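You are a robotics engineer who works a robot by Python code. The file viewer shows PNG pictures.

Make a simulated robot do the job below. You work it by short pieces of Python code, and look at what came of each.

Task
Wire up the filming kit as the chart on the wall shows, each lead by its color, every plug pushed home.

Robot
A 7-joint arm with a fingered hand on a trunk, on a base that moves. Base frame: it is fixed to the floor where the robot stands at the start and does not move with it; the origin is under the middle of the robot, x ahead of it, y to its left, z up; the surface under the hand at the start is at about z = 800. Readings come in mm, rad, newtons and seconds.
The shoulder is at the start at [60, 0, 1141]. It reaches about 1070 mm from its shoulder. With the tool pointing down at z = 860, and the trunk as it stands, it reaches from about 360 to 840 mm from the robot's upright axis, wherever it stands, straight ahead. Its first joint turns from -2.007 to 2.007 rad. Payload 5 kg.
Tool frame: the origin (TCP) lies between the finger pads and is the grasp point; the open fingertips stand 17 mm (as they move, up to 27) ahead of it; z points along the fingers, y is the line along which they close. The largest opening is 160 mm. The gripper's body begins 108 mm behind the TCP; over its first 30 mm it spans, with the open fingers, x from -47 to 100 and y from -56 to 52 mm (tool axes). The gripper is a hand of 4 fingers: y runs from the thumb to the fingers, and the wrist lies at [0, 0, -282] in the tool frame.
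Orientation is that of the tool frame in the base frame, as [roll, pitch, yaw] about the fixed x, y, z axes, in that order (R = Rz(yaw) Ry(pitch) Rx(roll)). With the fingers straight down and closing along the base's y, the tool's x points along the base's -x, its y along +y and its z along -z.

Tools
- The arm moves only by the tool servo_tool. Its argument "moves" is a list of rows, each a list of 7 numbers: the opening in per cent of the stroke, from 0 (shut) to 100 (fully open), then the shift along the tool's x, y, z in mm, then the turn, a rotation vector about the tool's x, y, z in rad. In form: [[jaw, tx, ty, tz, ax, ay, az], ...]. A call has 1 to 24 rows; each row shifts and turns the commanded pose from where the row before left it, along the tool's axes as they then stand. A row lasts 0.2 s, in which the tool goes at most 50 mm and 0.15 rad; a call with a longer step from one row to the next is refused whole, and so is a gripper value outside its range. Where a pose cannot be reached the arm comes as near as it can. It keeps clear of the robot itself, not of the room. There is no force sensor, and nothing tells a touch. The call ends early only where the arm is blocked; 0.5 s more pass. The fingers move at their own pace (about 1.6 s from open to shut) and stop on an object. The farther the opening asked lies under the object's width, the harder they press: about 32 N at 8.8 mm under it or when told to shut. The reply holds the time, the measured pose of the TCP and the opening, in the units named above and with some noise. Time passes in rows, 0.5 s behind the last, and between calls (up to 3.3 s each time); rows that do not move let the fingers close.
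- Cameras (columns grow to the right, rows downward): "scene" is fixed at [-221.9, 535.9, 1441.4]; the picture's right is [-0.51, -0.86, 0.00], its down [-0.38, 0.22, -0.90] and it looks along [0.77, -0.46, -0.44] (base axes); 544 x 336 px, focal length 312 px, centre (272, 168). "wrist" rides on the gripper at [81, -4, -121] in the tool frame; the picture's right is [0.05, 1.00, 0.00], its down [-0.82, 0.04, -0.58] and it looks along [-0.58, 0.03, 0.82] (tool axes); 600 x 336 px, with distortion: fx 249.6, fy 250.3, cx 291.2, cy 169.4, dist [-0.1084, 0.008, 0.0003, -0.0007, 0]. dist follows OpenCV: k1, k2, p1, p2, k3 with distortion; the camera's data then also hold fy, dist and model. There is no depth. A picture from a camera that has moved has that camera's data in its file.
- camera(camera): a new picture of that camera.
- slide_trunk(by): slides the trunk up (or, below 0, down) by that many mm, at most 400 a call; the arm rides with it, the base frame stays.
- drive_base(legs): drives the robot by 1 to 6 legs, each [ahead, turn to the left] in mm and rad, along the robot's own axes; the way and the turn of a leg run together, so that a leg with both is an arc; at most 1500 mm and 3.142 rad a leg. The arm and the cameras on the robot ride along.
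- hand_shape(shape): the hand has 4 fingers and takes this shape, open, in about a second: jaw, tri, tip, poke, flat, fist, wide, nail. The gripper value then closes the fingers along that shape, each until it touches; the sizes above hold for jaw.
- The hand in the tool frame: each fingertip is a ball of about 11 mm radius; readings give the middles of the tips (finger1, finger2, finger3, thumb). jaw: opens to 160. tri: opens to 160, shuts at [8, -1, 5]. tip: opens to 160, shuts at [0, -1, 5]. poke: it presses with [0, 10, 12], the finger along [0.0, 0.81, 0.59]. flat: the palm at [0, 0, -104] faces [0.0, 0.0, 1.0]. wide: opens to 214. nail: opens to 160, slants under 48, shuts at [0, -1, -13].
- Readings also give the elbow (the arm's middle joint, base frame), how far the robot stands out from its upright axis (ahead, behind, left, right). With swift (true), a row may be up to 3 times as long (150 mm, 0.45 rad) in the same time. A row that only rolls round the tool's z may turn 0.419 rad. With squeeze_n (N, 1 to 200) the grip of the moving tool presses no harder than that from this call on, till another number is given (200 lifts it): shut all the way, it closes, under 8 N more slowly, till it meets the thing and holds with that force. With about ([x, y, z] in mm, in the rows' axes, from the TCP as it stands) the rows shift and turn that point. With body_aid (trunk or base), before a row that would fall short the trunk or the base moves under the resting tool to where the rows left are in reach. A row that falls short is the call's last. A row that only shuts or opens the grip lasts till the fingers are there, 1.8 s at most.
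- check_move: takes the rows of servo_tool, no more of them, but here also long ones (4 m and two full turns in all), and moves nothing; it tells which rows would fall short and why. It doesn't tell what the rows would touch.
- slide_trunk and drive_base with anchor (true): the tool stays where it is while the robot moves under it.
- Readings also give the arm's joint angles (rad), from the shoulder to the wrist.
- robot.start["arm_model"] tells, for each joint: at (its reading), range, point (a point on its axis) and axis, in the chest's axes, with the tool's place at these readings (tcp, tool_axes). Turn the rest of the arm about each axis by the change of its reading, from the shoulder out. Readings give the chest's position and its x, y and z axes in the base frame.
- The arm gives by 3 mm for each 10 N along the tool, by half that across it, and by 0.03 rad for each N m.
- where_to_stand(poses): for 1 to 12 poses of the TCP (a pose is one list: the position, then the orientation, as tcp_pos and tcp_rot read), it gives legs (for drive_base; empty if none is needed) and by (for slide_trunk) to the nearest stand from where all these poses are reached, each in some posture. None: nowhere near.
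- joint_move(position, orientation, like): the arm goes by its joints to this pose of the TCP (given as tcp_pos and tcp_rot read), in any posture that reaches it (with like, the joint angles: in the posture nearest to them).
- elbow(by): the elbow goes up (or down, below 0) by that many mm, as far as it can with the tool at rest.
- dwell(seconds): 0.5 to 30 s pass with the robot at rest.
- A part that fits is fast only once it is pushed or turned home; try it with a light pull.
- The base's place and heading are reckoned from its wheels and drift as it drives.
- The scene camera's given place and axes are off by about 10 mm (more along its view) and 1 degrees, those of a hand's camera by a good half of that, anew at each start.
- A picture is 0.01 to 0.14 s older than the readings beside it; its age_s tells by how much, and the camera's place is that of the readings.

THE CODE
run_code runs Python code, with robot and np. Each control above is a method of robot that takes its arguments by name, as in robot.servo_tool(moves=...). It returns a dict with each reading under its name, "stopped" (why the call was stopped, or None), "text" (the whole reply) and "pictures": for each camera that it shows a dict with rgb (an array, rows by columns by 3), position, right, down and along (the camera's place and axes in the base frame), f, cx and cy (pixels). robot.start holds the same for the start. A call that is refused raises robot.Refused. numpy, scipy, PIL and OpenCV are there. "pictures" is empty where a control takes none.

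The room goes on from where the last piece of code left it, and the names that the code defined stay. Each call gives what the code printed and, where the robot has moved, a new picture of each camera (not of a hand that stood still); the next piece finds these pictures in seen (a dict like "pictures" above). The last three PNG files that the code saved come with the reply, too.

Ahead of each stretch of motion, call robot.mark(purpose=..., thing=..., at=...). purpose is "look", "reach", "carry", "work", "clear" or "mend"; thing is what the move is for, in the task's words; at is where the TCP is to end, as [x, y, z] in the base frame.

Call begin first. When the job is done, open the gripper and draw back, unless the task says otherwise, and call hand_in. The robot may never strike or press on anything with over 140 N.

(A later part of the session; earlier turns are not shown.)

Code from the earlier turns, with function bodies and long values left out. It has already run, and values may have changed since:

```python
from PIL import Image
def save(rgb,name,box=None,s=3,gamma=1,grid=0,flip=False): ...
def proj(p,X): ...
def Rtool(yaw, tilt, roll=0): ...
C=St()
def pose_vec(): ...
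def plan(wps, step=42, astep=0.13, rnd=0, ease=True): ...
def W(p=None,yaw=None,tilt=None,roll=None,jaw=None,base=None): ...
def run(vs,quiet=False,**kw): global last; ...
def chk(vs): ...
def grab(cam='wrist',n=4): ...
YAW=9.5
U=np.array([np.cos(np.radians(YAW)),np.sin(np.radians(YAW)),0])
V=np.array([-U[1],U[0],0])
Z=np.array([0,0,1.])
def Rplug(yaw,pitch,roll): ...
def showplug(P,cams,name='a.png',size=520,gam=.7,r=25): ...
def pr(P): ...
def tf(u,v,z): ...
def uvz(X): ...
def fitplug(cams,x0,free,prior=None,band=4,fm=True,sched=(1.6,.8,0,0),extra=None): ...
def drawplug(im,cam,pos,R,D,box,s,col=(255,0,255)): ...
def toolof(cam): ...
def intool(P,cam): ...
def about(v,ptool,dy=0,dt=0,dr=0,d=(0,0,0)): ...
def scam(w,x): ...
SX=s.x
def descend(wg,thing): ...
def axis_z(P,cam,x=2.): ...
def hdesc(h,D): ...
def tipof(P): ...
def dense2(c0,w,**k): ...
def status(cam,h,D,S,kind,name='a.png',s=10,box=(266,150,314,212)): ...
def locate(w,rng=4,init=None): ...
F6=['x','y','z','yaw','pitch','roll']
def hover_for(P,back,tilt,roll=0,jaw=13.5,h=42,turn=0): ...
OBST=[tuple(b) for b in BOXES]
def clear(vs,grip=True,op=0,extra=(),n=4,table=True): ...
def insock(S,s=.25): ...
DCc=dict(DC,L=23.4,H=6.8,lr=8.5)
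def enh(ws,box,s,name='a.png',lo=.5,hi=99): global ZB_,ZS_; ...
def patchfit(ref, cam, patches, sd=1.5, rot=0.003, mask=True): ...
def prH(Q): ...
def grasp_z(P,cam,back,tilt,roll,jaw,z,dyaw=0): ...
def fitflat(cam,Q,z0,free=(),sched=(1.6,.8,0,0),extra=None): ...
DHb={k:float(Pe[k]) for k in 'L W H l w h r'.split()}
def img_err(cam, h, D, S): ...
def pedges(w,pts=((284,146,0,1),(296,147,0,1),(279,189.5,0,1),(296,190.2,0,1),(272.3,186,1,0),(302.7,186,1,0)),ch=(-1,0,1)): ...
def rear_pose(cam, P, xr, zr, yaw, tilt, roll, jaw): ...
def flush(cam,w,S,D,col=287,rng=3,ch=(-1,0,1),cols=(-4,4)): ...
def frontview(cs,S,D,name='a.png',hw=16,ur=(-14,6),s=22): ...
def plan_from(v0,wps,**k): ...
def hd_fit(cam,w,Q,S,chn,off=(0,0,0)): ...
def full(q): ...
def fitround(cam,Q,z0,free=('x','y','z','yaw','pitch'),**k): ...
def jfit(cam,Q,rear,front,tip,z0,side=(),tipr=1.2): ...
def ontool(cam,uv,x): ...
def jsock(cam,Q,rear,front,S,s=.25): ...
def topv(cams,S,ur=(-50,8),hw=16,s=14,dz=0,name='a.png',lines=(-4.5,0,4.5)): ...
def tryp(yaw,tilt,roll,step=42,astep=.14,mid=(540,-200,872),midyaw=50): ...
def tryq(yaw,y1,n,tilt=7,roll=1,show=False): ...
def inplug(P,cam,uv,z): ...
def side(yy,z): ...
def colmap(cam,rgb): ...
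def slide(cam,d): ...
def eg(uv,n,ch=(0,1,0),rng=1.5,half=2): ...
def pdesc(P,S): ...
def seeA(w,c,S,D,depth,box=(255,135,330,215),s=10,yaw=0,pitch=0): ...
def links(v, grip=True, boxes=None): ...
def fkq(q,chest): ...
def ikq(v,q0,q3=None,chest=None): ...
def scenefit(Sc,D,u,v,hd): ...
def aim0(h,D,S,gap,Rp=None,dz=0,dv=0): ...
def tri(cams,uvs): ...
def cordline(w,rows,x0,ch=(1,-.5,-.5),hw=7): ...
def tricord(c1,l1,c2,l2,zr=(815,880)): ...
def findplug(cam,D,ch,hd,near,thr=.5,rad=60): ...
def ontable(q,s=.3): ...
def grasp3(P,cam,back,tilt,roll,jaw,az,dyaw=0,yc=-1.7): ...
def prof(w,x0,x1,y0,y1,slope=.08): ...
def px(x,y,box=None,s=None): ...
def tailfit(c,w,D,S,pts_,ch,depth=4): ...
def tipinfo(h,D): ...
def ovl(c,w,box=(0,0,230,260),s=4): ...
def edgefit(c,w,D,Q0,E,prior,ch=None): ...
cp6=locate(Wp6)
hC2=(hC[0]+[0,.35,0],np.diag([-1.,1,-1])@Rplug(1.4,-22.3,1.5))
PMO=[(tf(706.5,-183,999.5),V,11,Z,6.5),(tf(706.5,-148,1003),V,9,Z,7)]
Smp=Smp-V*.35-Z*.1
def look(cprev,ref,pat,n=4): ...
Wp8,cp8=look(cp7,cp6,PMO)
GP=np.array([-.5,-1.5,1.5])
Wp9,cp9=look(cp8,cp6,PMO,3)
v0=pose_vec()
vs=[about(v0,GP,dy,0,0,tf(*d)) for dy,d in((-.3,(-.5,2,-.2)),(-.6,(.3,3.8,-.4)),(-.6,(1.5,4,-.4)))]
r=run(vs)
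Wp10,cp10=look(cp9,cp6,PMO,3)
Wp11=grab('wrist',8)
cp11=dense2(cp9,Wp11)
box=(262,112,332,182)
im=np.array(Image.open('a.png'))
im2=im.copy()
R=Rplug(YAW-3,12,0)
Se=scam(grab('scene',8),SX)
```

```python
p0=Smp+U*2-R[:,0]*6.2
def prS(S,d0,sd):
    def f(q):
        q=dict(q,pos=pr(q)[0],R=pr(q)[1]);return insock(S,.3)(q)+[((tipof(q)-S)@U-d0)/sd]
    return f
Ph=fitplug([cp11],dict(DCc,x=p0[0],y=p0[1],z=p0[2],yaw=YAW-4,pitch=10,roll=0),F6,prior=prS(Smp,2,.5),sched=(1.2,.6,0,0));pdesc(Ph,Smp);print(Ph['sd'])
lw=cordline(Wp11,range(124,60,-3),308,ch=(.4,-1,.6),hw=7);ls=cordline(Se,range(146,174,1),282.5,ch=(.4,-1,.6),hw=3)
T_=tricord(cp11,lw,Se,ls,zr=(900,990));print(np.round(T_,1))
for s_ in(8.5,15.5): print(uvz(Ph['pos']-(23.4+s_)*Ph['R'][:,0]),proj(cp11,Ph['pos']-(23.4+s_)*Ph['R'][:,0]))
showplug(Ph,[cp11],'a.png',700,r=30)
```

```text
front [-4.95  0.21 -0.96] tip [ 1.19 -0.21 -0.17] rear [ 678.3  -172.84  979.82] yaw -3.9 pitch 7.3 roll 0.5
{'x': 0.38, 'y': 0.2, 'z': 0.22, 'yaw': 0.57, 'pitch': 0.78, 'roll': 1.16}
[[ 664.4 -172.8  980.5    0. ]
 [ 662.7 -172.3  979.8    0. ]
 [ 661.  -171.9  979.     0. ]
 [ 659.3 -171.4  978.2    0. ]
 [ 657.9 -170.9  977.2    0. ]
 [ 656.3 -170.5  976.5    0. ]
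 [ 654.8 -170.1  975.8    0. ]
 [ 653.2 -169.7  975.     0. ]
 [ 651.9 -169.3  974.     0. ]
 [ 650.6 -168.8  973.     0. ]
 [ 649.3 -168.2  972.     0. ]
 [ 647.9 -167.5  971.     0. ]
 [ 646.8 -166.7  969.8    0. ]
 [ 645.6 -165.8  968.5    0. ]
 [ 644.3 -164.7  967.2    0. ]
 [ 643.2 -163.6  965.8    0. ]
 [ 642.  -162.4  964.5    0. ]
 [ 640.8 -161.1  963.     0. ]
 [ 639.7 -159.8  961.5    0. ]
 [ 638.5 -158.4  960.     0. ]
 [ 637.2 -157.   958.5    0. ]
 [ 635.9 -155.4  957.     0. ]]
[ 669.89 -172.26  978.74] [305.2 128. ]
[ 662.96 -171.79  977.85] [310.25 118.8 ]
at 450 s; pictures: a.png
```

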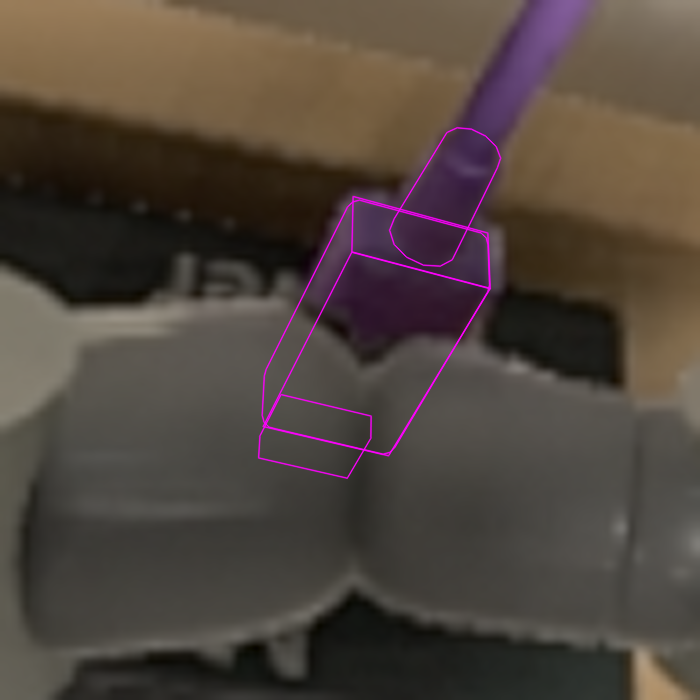

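```python
BM=np.array([0,-2.7,-12.5])
def balls(pnt,ps,t,ro,jaw,off=0):
    R=Rtool(YAW+ps,t,ro);return W(pnt-R@BM-off,YAW+ps,t,ro,jaw)
cpt=tf(662.5,-172,978.3);off=np.array([.3,0,.7])
st=balls(cpt,1,12,29,8,off);fin=balls(tf(671,-174.4,983.8),1,12,29,0)
zt=Rtool(*st[3:6])[:,2]
a=W(C.p+Z*4-U*1.5);b=W(C.p+Z*6-U*12,roll=4,jaw=8);c_=W(st[:3]-zt*22,base=st)
vs=[a,b]+plan_from(b,[c_],astep=.12,ease=False)+[W(st[:3]-zt*8,base=st),st]
for v in vs: print(np.round(uvz(v[:3]),1),np.round(v[3:]-[YAW,0,0,0],1))
pb=[(670,706,-179.5,-166.5,976,985)]
clear(vs[1:],grip=False,op=0,extra=pb,n=6);clear([st,fin],grip=True,op=-7,n=5);print(links(st),links(fin));print(chk(vs+[fin])['text'][:30])
```

```text
[ 688.1 -172.9  989.6] [12.1 24.4 -0.5  0. ]
[ 677.6 -172.9  991.6] [12.1 24.4  4.   8. ]
[ 674.2 -173.2  990.7] [10.  22.   8.9  8. ]
[ 670.8 -173.4  989.8] [ 7.8 19.6 13.8  8. ]
[ 667.4 -173.6  988.9] [ 5.5 17.1 18.8  8. ]
[ 663.8 -173.9  988. ] [ 3.3 14.6 23.9  8. ]
[ 660.3 -174.1  987. ] [ 1. 12. 29.  8.]
[ 663.1 -167.4  975.1] [ 1. 12. 29.  8.]
[ 664.7 -163.6  968.2] [ 1. 12. 29.  8.]
clearance: [(-1.6, 'th', 'box23', 'row', 7.0), (1.1, 'f2', 'box23', 'row', 6.7), (15.0, 'thk1', 'box5', 'row', 0.0), (16.7, 'thk1', 'box23', 'row', 7.0), (17.6, 'th', 'box5', 'row', 0.0), (20.9, 'f2k1', 'box23', 'row', 7.0)]
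clearance: [(3.3, 'f3', 'box4', 'row', 0.7), (17.6, 'thk1', 'box3', 'row', 1.0), (19.6, 'th', 'box3', 'row', 1.0), (20.7, 'f3', 'box22', 'row', 0.0), (22.6, 'thk1', 'box5', 'row', 1.0)]
[(4.5, 'f3', 4)] [(4.0, 'f3', 4)]
every row is in reach
fingertips at the last pose, as now bent (base frame): [[648.0, 29.0, 1012.0], [689.0, -54.0, 990.0], [707.0, 33.0, 1022.0], [692.0, -69.0, 982.0]]
every row is in reach
fingerti
at 450 s; pictures: scene, wrist
```

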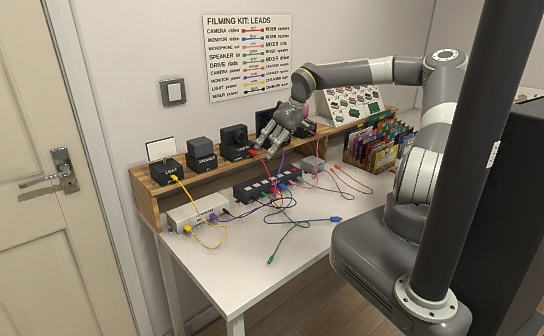

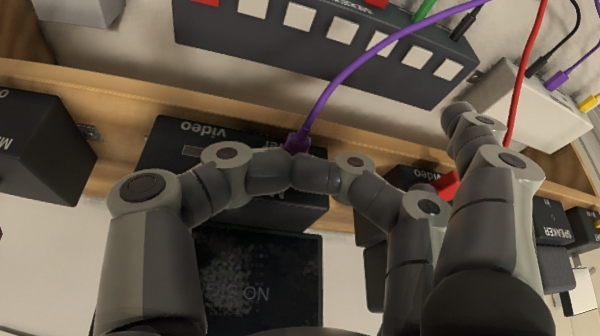

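```python
robot.mark(purpose='mend',thing='purple plug in MONITOR power',at=list(st[:3].round()))
a=W(C.p+Z*4.5-U*1.5);b=W(C.p+Z*8-U*13,roll=4,jaw=8);c_=W(st[:3]-zt*23,base=st)
r=run([a,b]+plan_from(b,[c_],astep=.13,ease=False));print(r['gripper_width'],r['fingertips'])
Wp12=grab('wrist',6);cp12=locate(Wp12);print(cp12['n'],uvz(toolof(cp12)[0]-C.p),cp12['sd'])
cp12=patchfit(cp6,cp12,PMO,mask=False,rot=.002,sd=.8);print(cp12['ncc'],uvz(toolof(cp12)[0]-C.p))
Ph2=fitplug([cp12],Ph,F6,prior=prS(Smp,2,1.5),sched=(1.2,.6,0,0));pdesc(Ph2,Smp);print(Ph2['sd']);showplug(Ph2,[cp12],'a.png',700,r=30)
```

```text
t 451.7 tcp [680.6, -63.0, 988.4] err [0.77 0.27 0.51] roterr(mrad) [-1. -1.  1.] w 11.1 stop None
11.1 [[29.9, 123.7, -14.8], [-0.3, 17.5, -12.1], [-30.2, 125.0, -15.6], [0.2, -19.0, -13.4]]
7 [-0.07 -0.44  0.21] [0.24 0.26 0.28]
[0.97, 0.9] [-0.92 -0.5   1.03]
front [-4.45  0.5  -0.71] tip [ 1.62 -0.21  0.3 ] rear [ 679.01 -171.48  979.26] yaw -6.6 pitch 9.3 roll 0.3
{'x': 0.52, 'y': 0.23, 'z': 0.23, 'yaw': 1.0, 'pitch': 1.34, 'roll': 1.55}
at 452 s; pictures: scene, wrist, a.png
```

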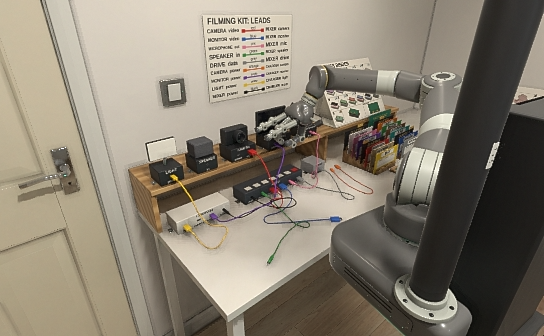

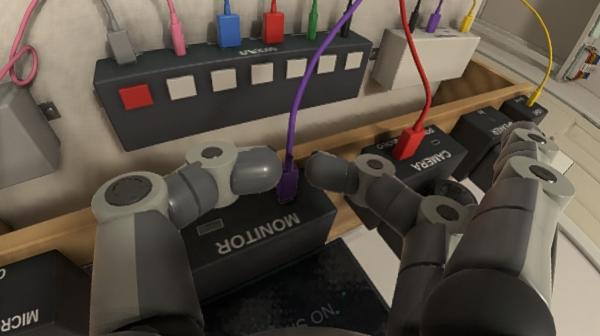

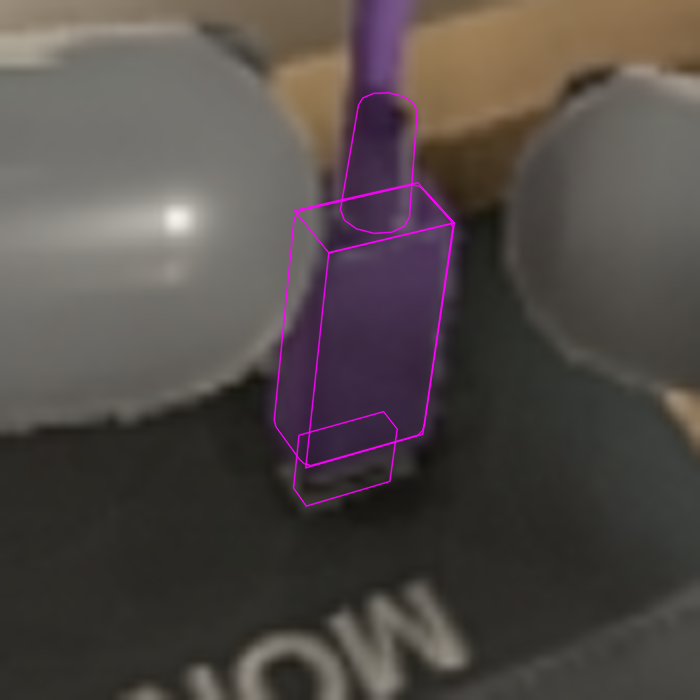

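```python
st=balls(tf(662.8,-171.3,977.8),1,12,29,7,tf(-.5,-.4,.6))
r=run([W(st[:3]-zt*9,base=st),W(st[:3]-zt*2,base=st),st]);print(r['gripper_width'],r['fingertips'])
Wp13=grab('wrist',6);cp13=patchfit(cp12,dense2(cp12,Wp13),PMO,mask=False,rot=.001,sd=.7);print(cp13['ncc'],uvz(toolof(cp13)[0]-C.p))
Ph3=fitplug([cp12,cp13],Ph2,F6,prior=prS(Smp,1.6,1.),sched=(1.2,.6,0,0));pdesc(Ph3,Smp);print(Ph3['sd']);showplug(Ph3,[cp12,cp13],'a.png',650,r=30)
pt,Rt=toolof(cp13);rear=Ph3['pos']-23.4*Ph3['R'][:,0];print('rear in tool',Rt.T@(rear-pt),'cord',Rt.T@(rear-15.5*Ph3['R'][:,0]-Z*.5-pt))
```

```text
t 452.6 tcp [684.2, -49.7, 966.7] err [ 0.75  0.76 -1.12] roterr(mrad) [-1. -1.  1.] w 11.1 stop None
11.1 [[29.9, 123.7, -14.8], [-0.3, 17.5, -12.1], [-30.2, 125.0, -15.6], [0.2, -19.0, -13.4]]
[0.96, 0.93] [-0.68 -0.49  0.51]
front [-4.88  0.61 -0.53] tip [1.22 0.01 0.35] rear [ 678.47 -171.78  979.9 ] yaw -5.6 pitch 8.2 roll 1.8
{'x': 0.39, 'y': 0.19, 'z': 0.2, 'yaw': 0.52, 'pitch': 0.64, 'roll': 1.01}
rear in tool [-15.98  -2.26 -11.36] cord [ -0.4   -1.99 -11.41]
at 453 s; pictures: scene, wrist, a.png
```

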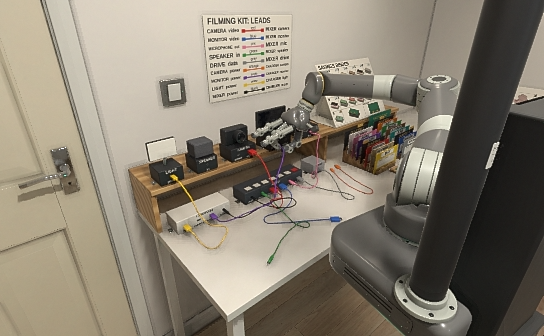

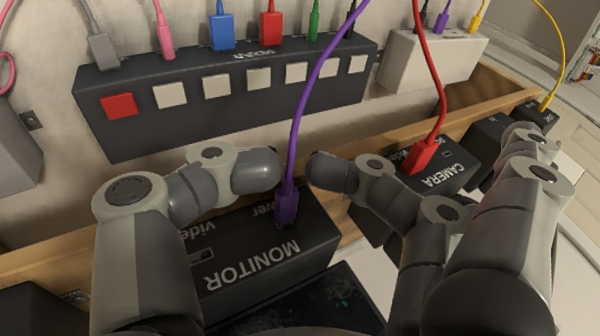

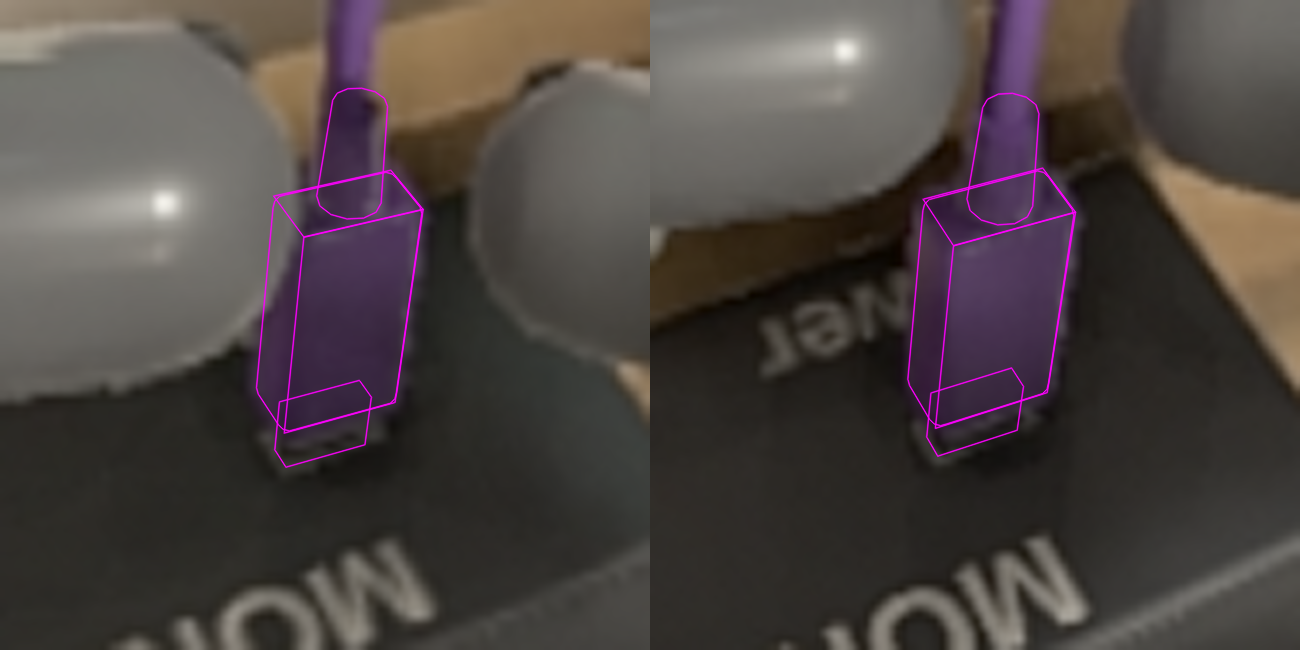

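```python
p0=C.p.copy();cp_=uvz(rear-14*Ph3['R'][:,0]);dv,dz=uvz(Smp)[1]-cp_[1],uvz(Smp)[2]-cp_[2]+.2;print(dv,dz)
robot.mark(purpose='work',thing='purple plug into MONITOR power',at=list((p0+tf(8,dv,dz)).round()))
vs=[W(p0+U*2,jaw=4),W(p0+U*2,jaw=0),W(p0+tf(3.2,dv/2,dz/2),jaw=0),W(p0+tf(4.8,dv,dz),jaw=0),W(p0+tf(6,dv,dz),jaw=0)]
r=run(vs,squeeze_n=200);print(r['gripper_width'],r['fingertips'])
TIP=BM;Wp14,cp14=look(cp13,cp13,[PMO[0],(tf(706.5,-205,999.5),V,12,Z,6.5),PMO[1]],5)
print('balls',uvz(toolof(cp14)[0]+toolof(cp14)[1]@BM))
seeA(Wp14,cp14,Smp,DCc,2,box=(255,160,330,240))
```

```text
-4.20803211084467 6.059962698936329
t 454.3 tcp [686.6, -53.3, 975.5] err [-3.47  0.32  1.62] roterr(mrad) [-1. -3. -2.] w 0.1 stop None
0.1 [[29.7, 108.7, -2.9], [0.2, 7.9, -13.3], [-29.8, 111.1, -3.1], [-0.2, -13.1, -14.4]]
[0.98, 0.99, 0.96] tip moved [ 2.24 -4.36  6.95] off [-4.39 -0.64  1.41] rep [-3.4  0.9  1.6] f3 (array([ 694.1,  -74.4, 1037.5]), np.float64(1.5)) w 0.1
balls [ 664.84 -175.75  984.65]
at 455 s; pictures: scene, wrist, a.png
```

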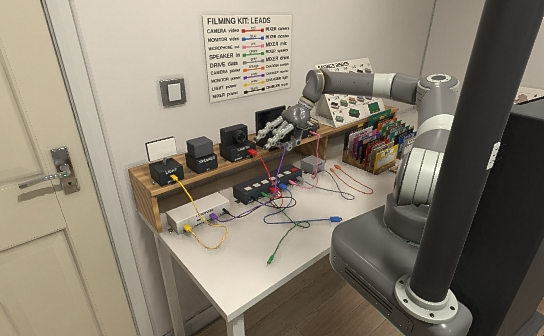

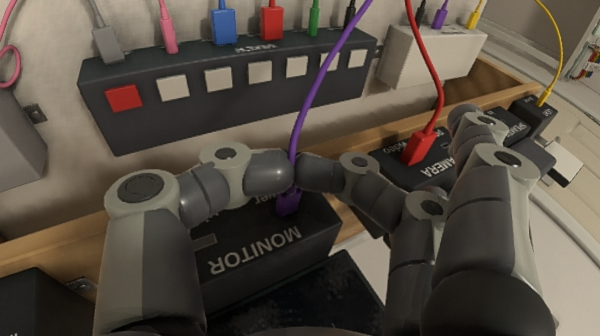

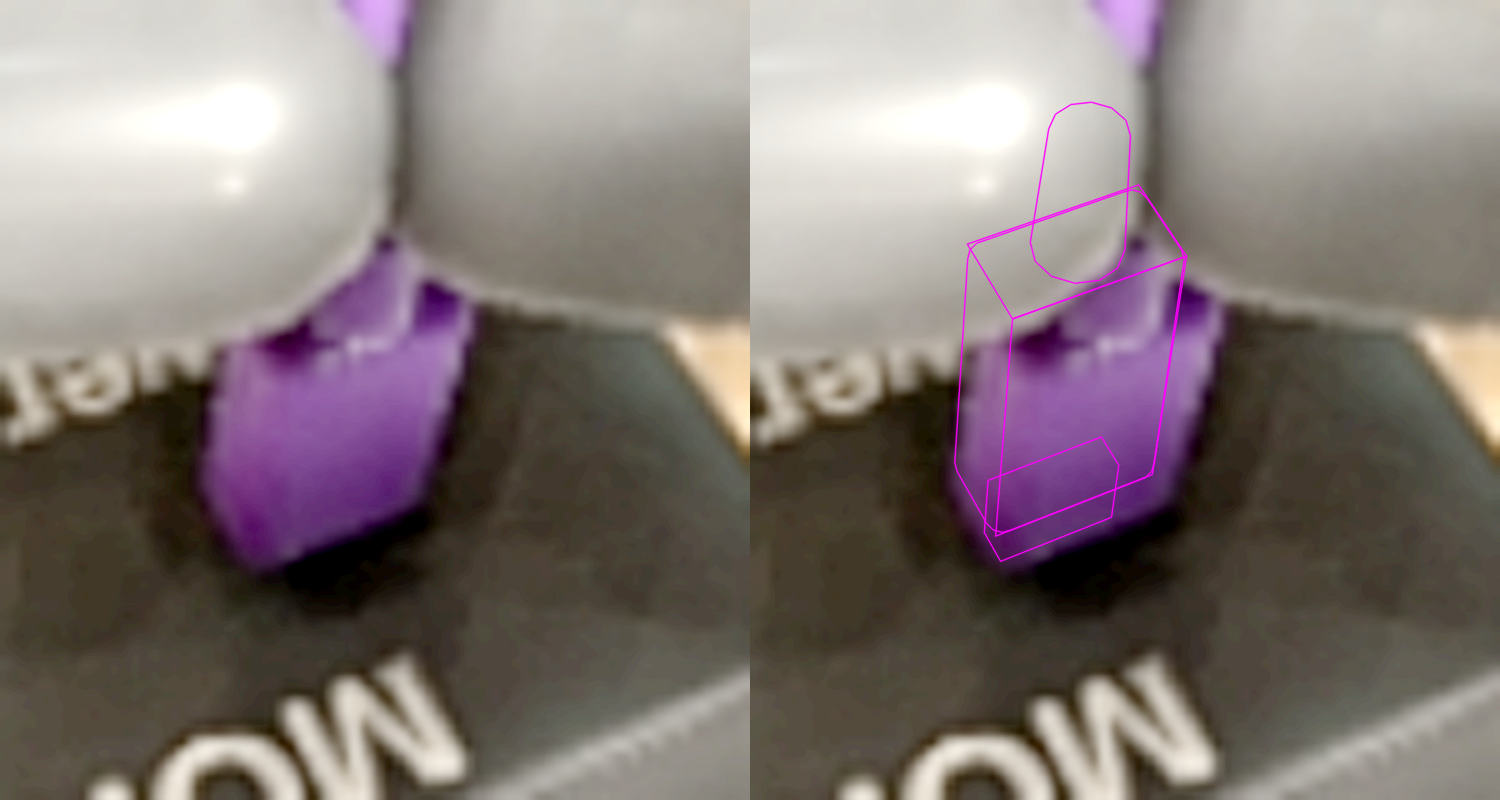

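```python
seeA(Wp14,cp14,Smp,DCc,6.2,box=(255,160,330,240));flush(cp14,Wp14,Smp,DCc,ch=(.5,-.3,.8),cols=(-3,3))
P_=fitplug([cp14],dict(Ph3,x=(Smp-U*.3)[0],y=(Smp-U*.3)[1],z=Smp[2],yaw=YAW,pitch=0,roll=0),F6,prior=prS(Smp,6,3),sched=(1.2,.6,0,0));pdesc(P_,Smp);print(P_['sd'])
```

```text
body to face [-0.45, -0.26]
front [-2.47  0.15  0.42] tip [ 3.67  0.02 -0.39] rear [ 680.74 -173.99  987.25] yaw -1.2 pitch -7.5 roll 2.1
{'x': 0.75, 'y': 0.29, 'z': 0.32, 'yaw': 0.8, 'pitch': 0.71, 'roll': 1.27}
at 455 s; pictures: a.png
```

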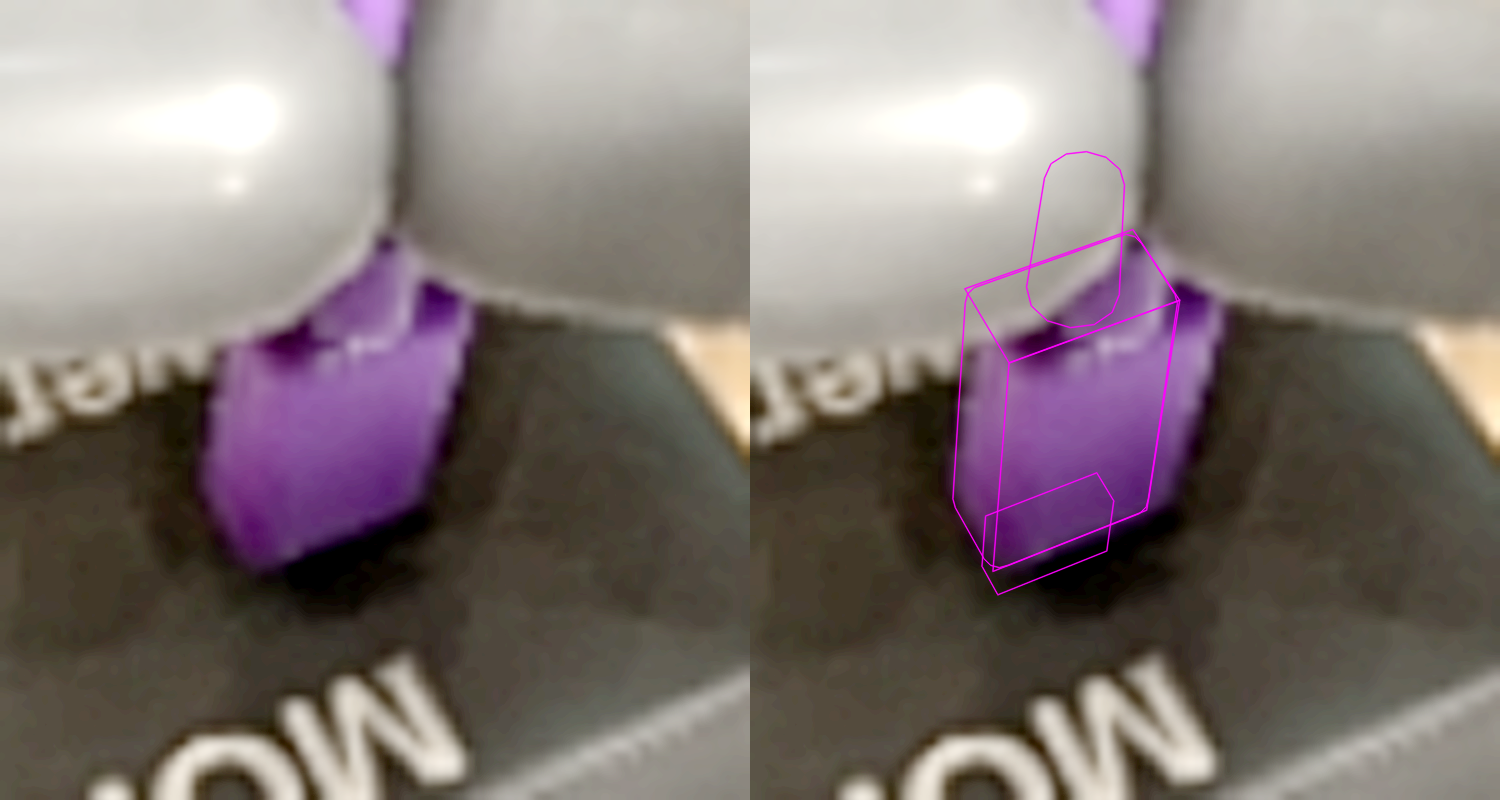

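```python
p0=C.p.copy();PMO3=[PMO[0],(tf(706.5,-205,999.5),V,12,Z,6.5),PMO[1]]
r=run([W(p0+tf(.3,.2,-1.6)),W(p0+tf(2,.3,-2.8)),W(p0+tf(3.8,.3,-2.8))]);print(r['gripper_width'],r['fingertips'])
Wp15,cp15=look(cp14,cp13,PMO3,6)
print('balls',uvz(toolof(cp15)[0]+toolof(cp15)[1]@BM))
seeA(Wp15,cp15,Smp,DCc,6.2,box=(255,160,330,240));flush(cp15,Wp15,Smp,DCc,ch=(.5,-.3,.8),cols=(-3,3))
P_=fitplug([cp15],dict(Ph3,x=(Smp-U*.3)[0],y=(Smp-U*.3)[1],z=Smp[2],yaw=YAW,pitch=0,roll=0),F6,prior=prS(Smp,6,3),sched=(1.2,.6,0,0));pdesc(P_,Smp);print(P_['sd'])
```

```text
t 455.8 tcp [689.7, -53.2, 971.0] err [-4.07 -0.51 -0.08] roterr(mrad) [ 1. -3. -2.] w 0.1 stop None
0.1 [[29.6, 96.7, 5.0], [0.2, 7.6, -14.0], [-29.8, 95.0, 5.1], [-0.2, -10.6, -15.2]]
[0.99, 0.99, 0.97] tip moved [ 2.49  0.78 -3.33] off [-5.74 -0.15  0.88] rep [-4.1  0.2 -0.1] f3 (array([ 698.5,  -83.7, 1019.3]), np.float64(-2.9)) w 0.1
balls [ 667.32 -174.97  981.32]
body to face [-1.52, -1.73]
front [-1.12  0.08  0.13] tip [ 5.06 -0.21 -0.26] rear [ 681.95 -173.46  985.34] yaw -2.7 pitch -3.6 roll 2.3
{'x': 0.67, 'y': 0.26, 'z': 0.28, 'yaw': 0.9, 'pitch': 0.79, 'roll': 1.28}
at 456 s; pictures: scene, wrist, a.png
```

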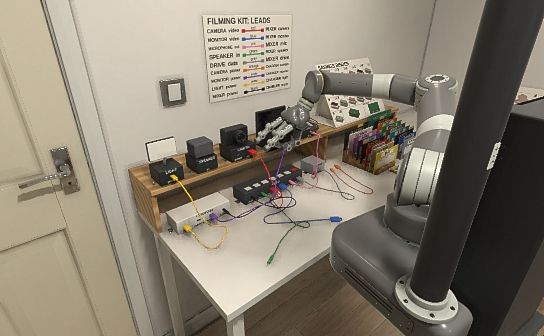

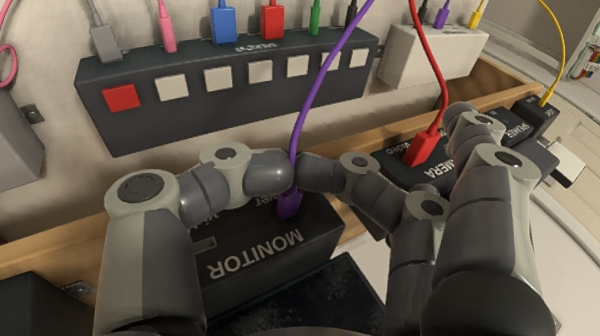

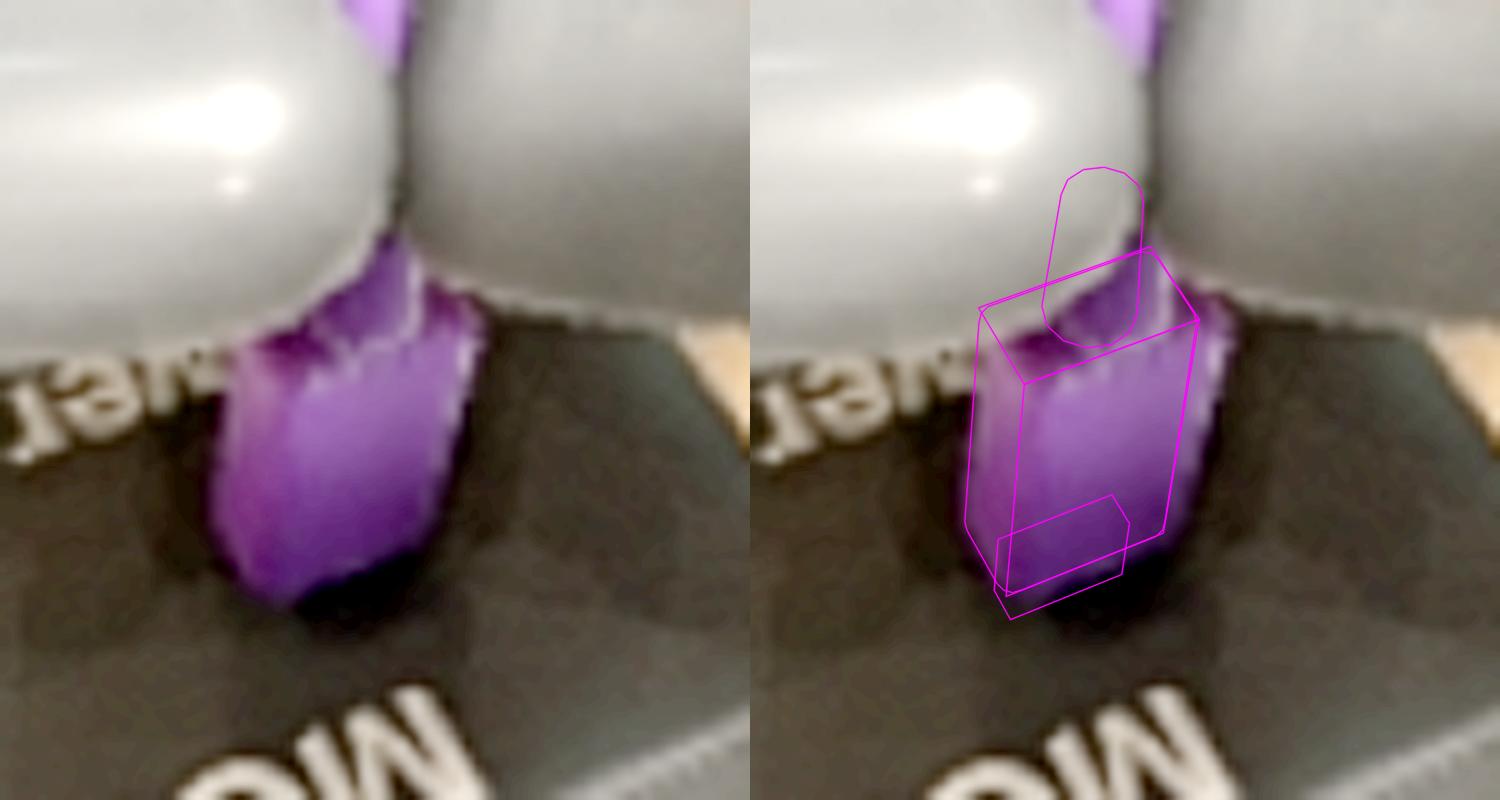

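```python
r=run([W(C.p+tf(2,-.6,-.6))]);print(r['gripper_width'],r['fingertips'])
Wp16,cp16=look(cp15,cp13,PMO3,6)
print('balls',uvz(toolof(cp16)[0]+toolof(cp16)[1]@BM))
seeA(Wp16,cp16,Smp,DCc,6.2,box=(255,160,330,240));flush(cp16,Wp16,Smp,DCc,ch=(.5,-.3,.8),cols=(-3,3))
P_=fitplug([cp16],dict(Ph3,x=(Smp-U*.3)[0],y=(Smp-U*.3)[1],z=Smp[2],yaw=YAW,pitch=0,roll=0),F6,prior=prS(Smp,6,3),sched=(1.2,.6,0,0));pdesc(P_,Smp);print(P_['sd'])
```

```text
t 456.3 tcp [690.1, -52.1, 971.2] err [-5.74  0.85  0.72] roterr(mrad) [ 1. -5. -2.] w 0.1 stop None
0.1 [[29.6, 96.7, 5.0], [0.2, 7.6, -14.0], [-29.8, 95.0, 5.1], [-0.2, -10.6, -15.2]]
[0.99, 0.99, 0.97] tip moved [ 0.44 -0.11 -0.71] off [-7.28  0.34  0.78] rep [-5.5  1.8  0.7] f3 (array([ 699. ,  -83.9, 1018.6]), np.float64(-3.4)) w 0.1
balls [ 667.76 -175.08  980.61]
body to face [-1.2, -1.73]
front [-0.58  0.09  0.06] tip [ 5.6  -0.24 -0.18] rear [ 682.47 -173.33  984.75] yaw -3.0 pitch -2.3 roll 2.1
{'x': 0.65, 'y': 0.26, 'z': 0.26, 'yaw': 0.9, 'pitch': 0.84, 'roll': 1.26}
at 456 s; pictures: scene, wrist, a.png
```

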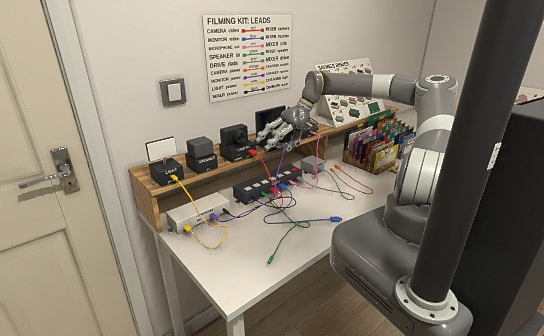

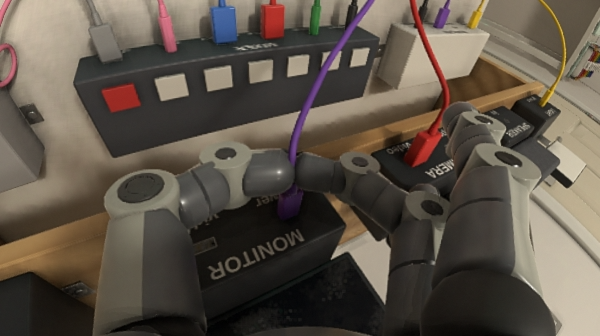

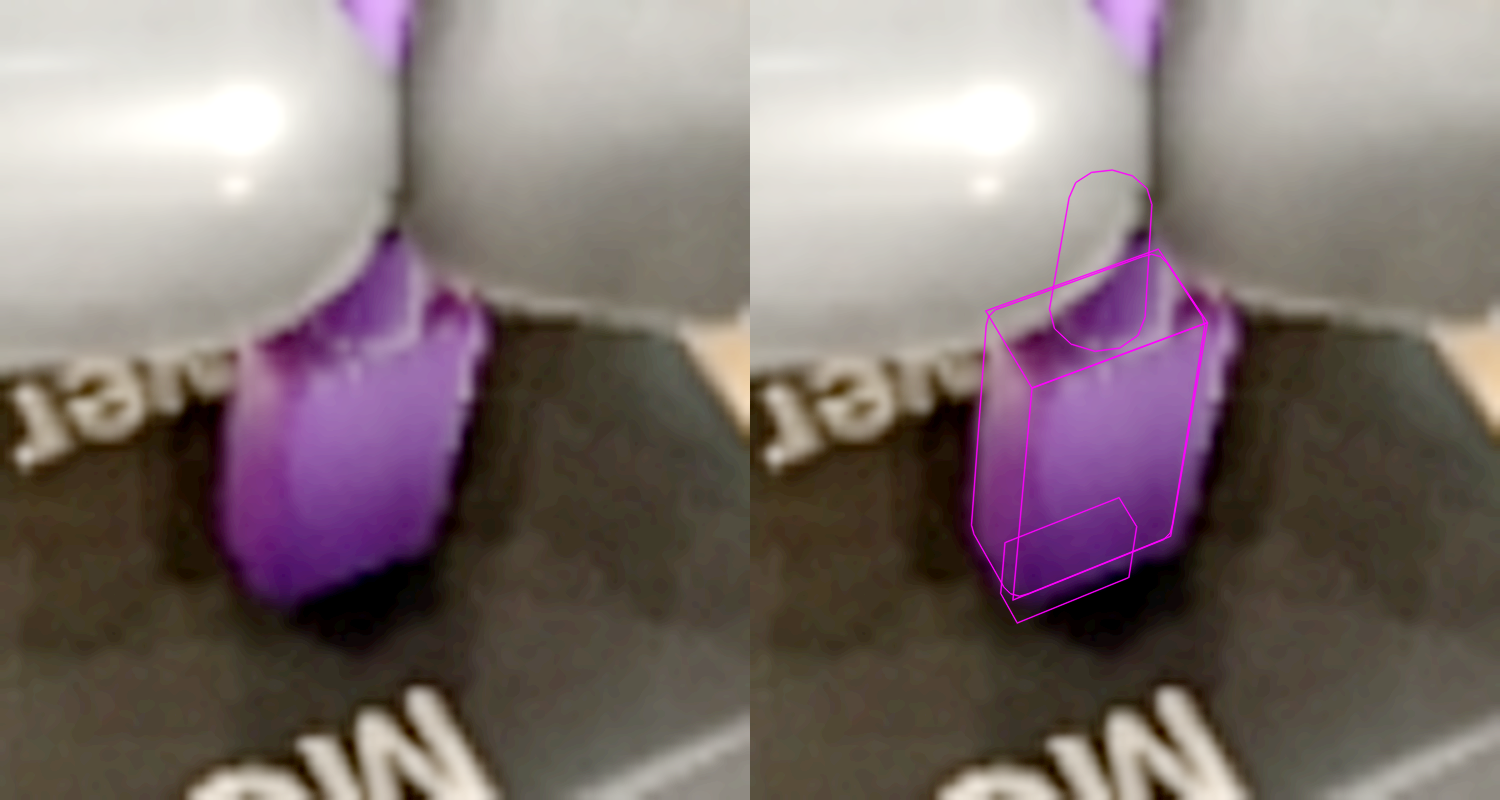

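```python
OBST.append((674,706.7,-180.8,-168.4,980.3,987.3))
robot.mark(purpose='clear',thing='purple plug in MONITOR power',at=list(tf(640,-190,1005).round()))
zt=Rtool(*pose_vec()[3:6])[:,2];p0=toolof(cp16)[0]
a=W(p0+U*.5,jaw=3);b=W(p0-U*1,jaw=9);c_=W(p0-U*3-zt*20,jaw=12)
run([a,b,c_],quiet=True);Wv3=grab('wrist',6);cv3=patchfit(cp13,dense2(cp16,Wv3),PMO3,mask=False,rot=.001,sd=.8)
Pb=scenefit(scam(grab('scene',6),SX),DHb,382,-168,-120)
hv=hover_for(Pb,5,15,1,15,h=38);hv[3]=Pb['yaw']
robot.mark(purpose='reach',thing='blue plug (free end)',at=list(hv[:3].round()))
vs=plan([W(tf(610,-195,1005),YAW-10,13,20,14),W(tf(480,-190,940),YAW-70,14,6,15),hv],rnd=40);print(len(vs));clear(vs,grip=False,op=3);assert 'every row' in chk(vs)['text']
r=run(vs);print(r['joint angles'])
Wb1=grab('wrist',5);cb1=locate(Wb1)
Pb1=fitplug([cb1],Pb,['x','y','yaw'],sched=(3,1.6,.8,0,0));pdesc(Pb1,np.zeros(3));print(Pb1['rms']);showplug(Pb1,[cb1],'b.png',600,r=32)
P_=fitplug([cv3,cp16],dict(Ph3,x=(Smp-U*.3)[0],y=(Smp-U*.3)[1],z=Smp[2],yaw=YAW,pitch=0,roll=0),F6,prior=prS(Smp,6,3),sched=(1.2,.6,0,0));pdesc(P_,Smp);seeA(Wv3,cv3,Smp,DCc,6.2,box=(255,140,330,220))
```

```text
centre [ 380.9  -164.7   805.75] heading -125.2 {'x': 0.31, 'y': 0.32, 'yaw': 0.92}
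19
clearance: [(23.4, 'f2', 'box23', 'row', 0.0), (24.8, 'th', 'box23', 'row', 0.0)]
every row is in reach
fingertips at the last pose, as now bent (base frame): [[534.0, -116.0, 849.0], [427.0, -98.0, 852.0], [509.0, -168.0, 865.0], [389.0, -79.0, 854.0]]
t 461.8 tcp [408.1, -92.2, 840.4] err [-0.1   0.25  0.2 ] roterr(mrad) [ 1. -4. -2.] w 22.6 stop None
[1.105, 0.979, 1.189, 2.342, -1.773, 1.386, 1.121]
front [ 373.44 -174.66  805.75] tip [ 368.22 -181.36  805.75] rear [ 390.96 -152.18  805.75] yaw -127.9 pitch 0.0 roll 0.0
0.6568888085413392
front [-2.71 -0.03  0.33] tip [ 3.48 -0.05 -0.02] rear [ 680.33 -174.62  985.39] yaw -0.1 pitch -3.2 roll 3.2
at 462 s; pictures: scene, wrist, b.png, a.png
```

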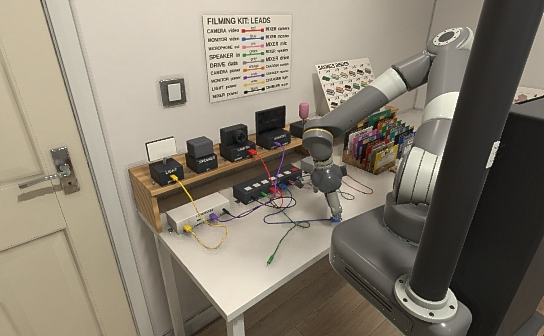

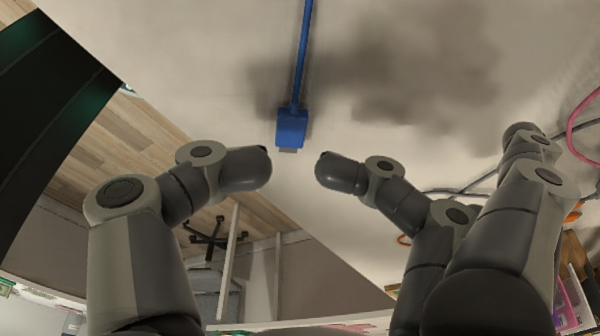

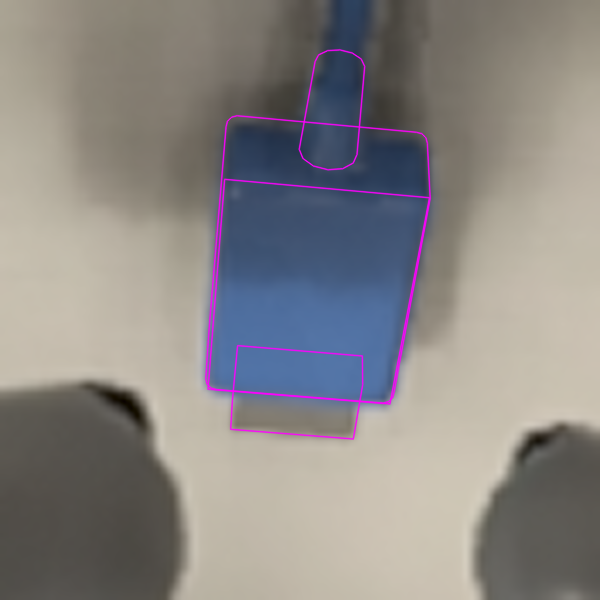

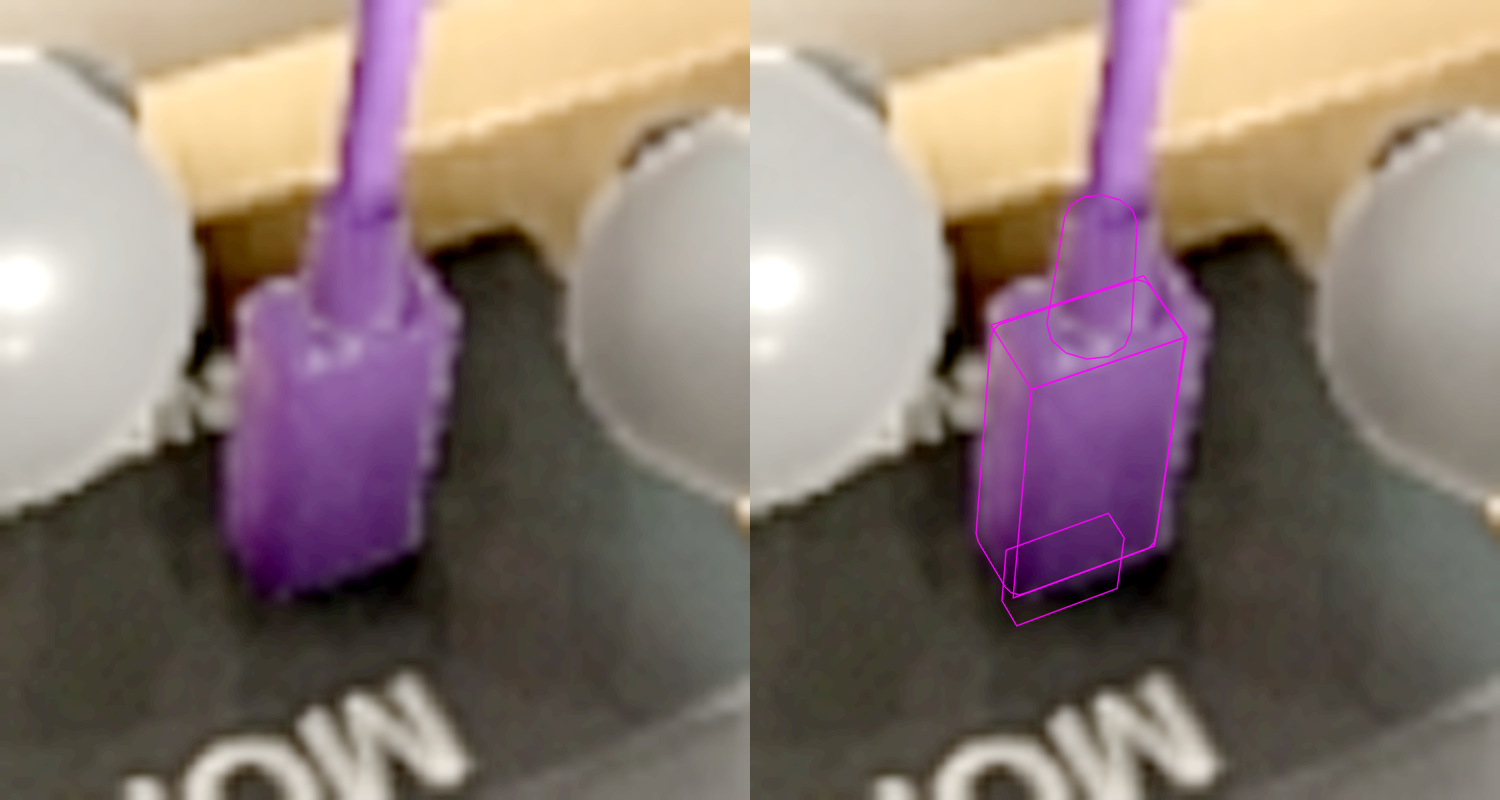

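```python
wg=grasp3(Pb1,cb1,5.2,15,1,15,3.0);print(uvz(wg[:3]),wg[3]-YAW)
Wb2=descend(wg,'blue plug (free end)');cb2=locate(Wb2);print(uvz(toolof(cb2)[0]),uvz(dense2(cb1,Wb2)['position']-cb2['position']))
Pb2=fitplug([cb2],Pb1,['x','y','yaw'],sched=(1.6,.8,0,0));pdesc(Pb2,np.zeros(3));h_=intool(Pb2,cb2);hdesc(h_,DHb);tipinfo(h_,DHb);print(axis_z(Pb2,cb2,0));showplug(Pb2,[cb2],'a.png',700,r=32)
```

```text
[ 389.55 -156.57  808.45] -127.93173345432328
t 462.7 tcp [410.4, -90.6, 807.9] err [ 0.35 -0.47 -0.55] roterr(mrad) [ 1.  2. -1.] w 22.6 stop None
[[29.9, 123.5, -15.4], [0.2, 21.6, -12.3], [-29.7, 125.5, -14.8], [0.1, -23.6, -13.7]]
[ 390.34 -157.57  807.76] [-2.51  1.85  0.47]
front [ 374.9  -174.07  805.75] tip [ 369.65 -180.76  805.75] rear [ 392.48 -151.65  805.75] yaw -128.1 pitch 0.0 roll 0.0
front [-21.23  -2.07   7.76] tip [-29.43  -2.1    9.97] rel yaw -0.2 pitch -15.1 roll -1.0
nail tip: from rear 6.9, under top 4.9, off-centre 0.3
2.049148988154891
at 463 s; pictures: scene, wrist, a.png
```

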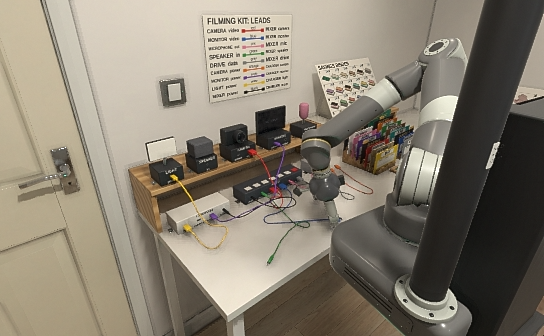

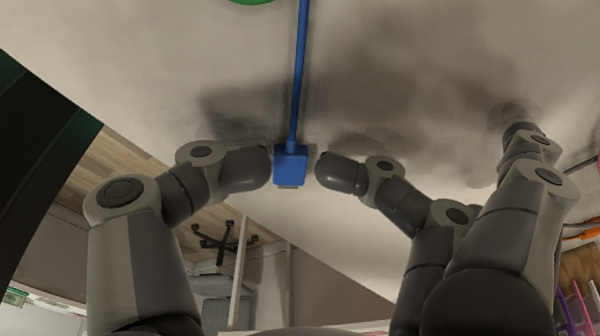

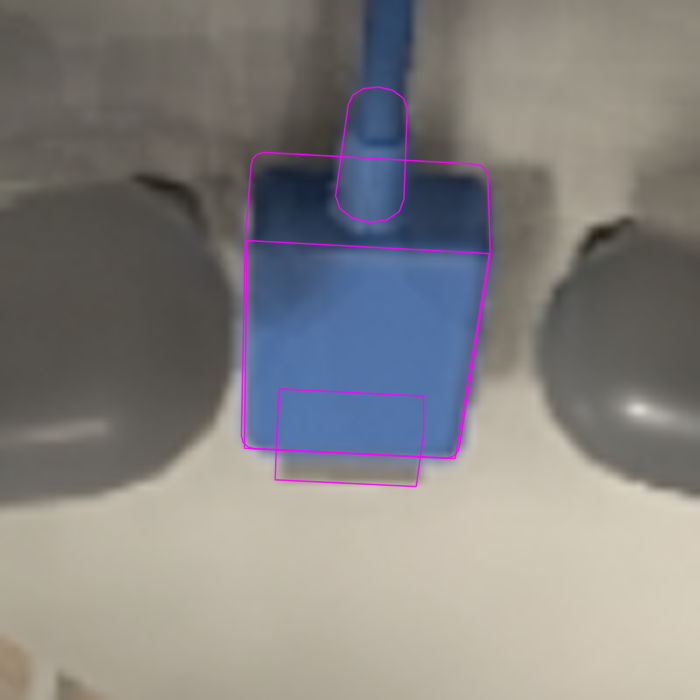

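```python
Rt_=Rtool(*pose_vec()[3:6])
a=W(C.p+Z*1.1-Rt_[:,1]*.5,jaw=13);b=W(a[:3],jaw=0)
r=run([a,b,b],squeeze_n=18);print(r['gripper_width'],r['fingertips'])
Wb3=grab('wrist',3);cb3=locate(Wb3);print(uvz(toolof(cb3)[0]))
Pb3=fitplug([cb3],Pb2,F6,prior=lambda q:ontable(q,.5),sched=(1.6,.8,0,0));pdesc(Pb3,np.zeros(3));h_=intool(Pb3,cb3);hdesc(h_,DHb);tipinfo(h_,DHb);print(axis_z(Pb3,cb3,2));enh([Wb2,Wb3],(266,135,318,195),13)
```

```text
t 464.4 tcp [411.5, -91.4, 809.5] err [ 1.89 -1.51 -0.04] roterr(mrad) [-1. -4.  1.] w 10.7 stop None
10.7 [[30.2, 112.4, -5.2], [0.0, 15.7, -10.5], [-30.3, 107.0, -2.3], [-0.1, -20.0, -12.9]]
[ 390.37 -158.12  809.83]
front [ 375.15 -176.27  805.73] tip [ 369.93 -182.97  805.58] rear [ 392.66 -153.79  806.25] yaw -127.9 pitch -1.0 roll 0.2
front [-21.83  -0.9   10.04] tip [-30.    -0.89  12.37] rel yaw 0.1 pitch -16.0 roll -1.1
nail tip: from rear 5.6, under top 3.2, off-centre -0.8
3.223734839992198
at 464 s; pictures: scene, wrist, a.png
```

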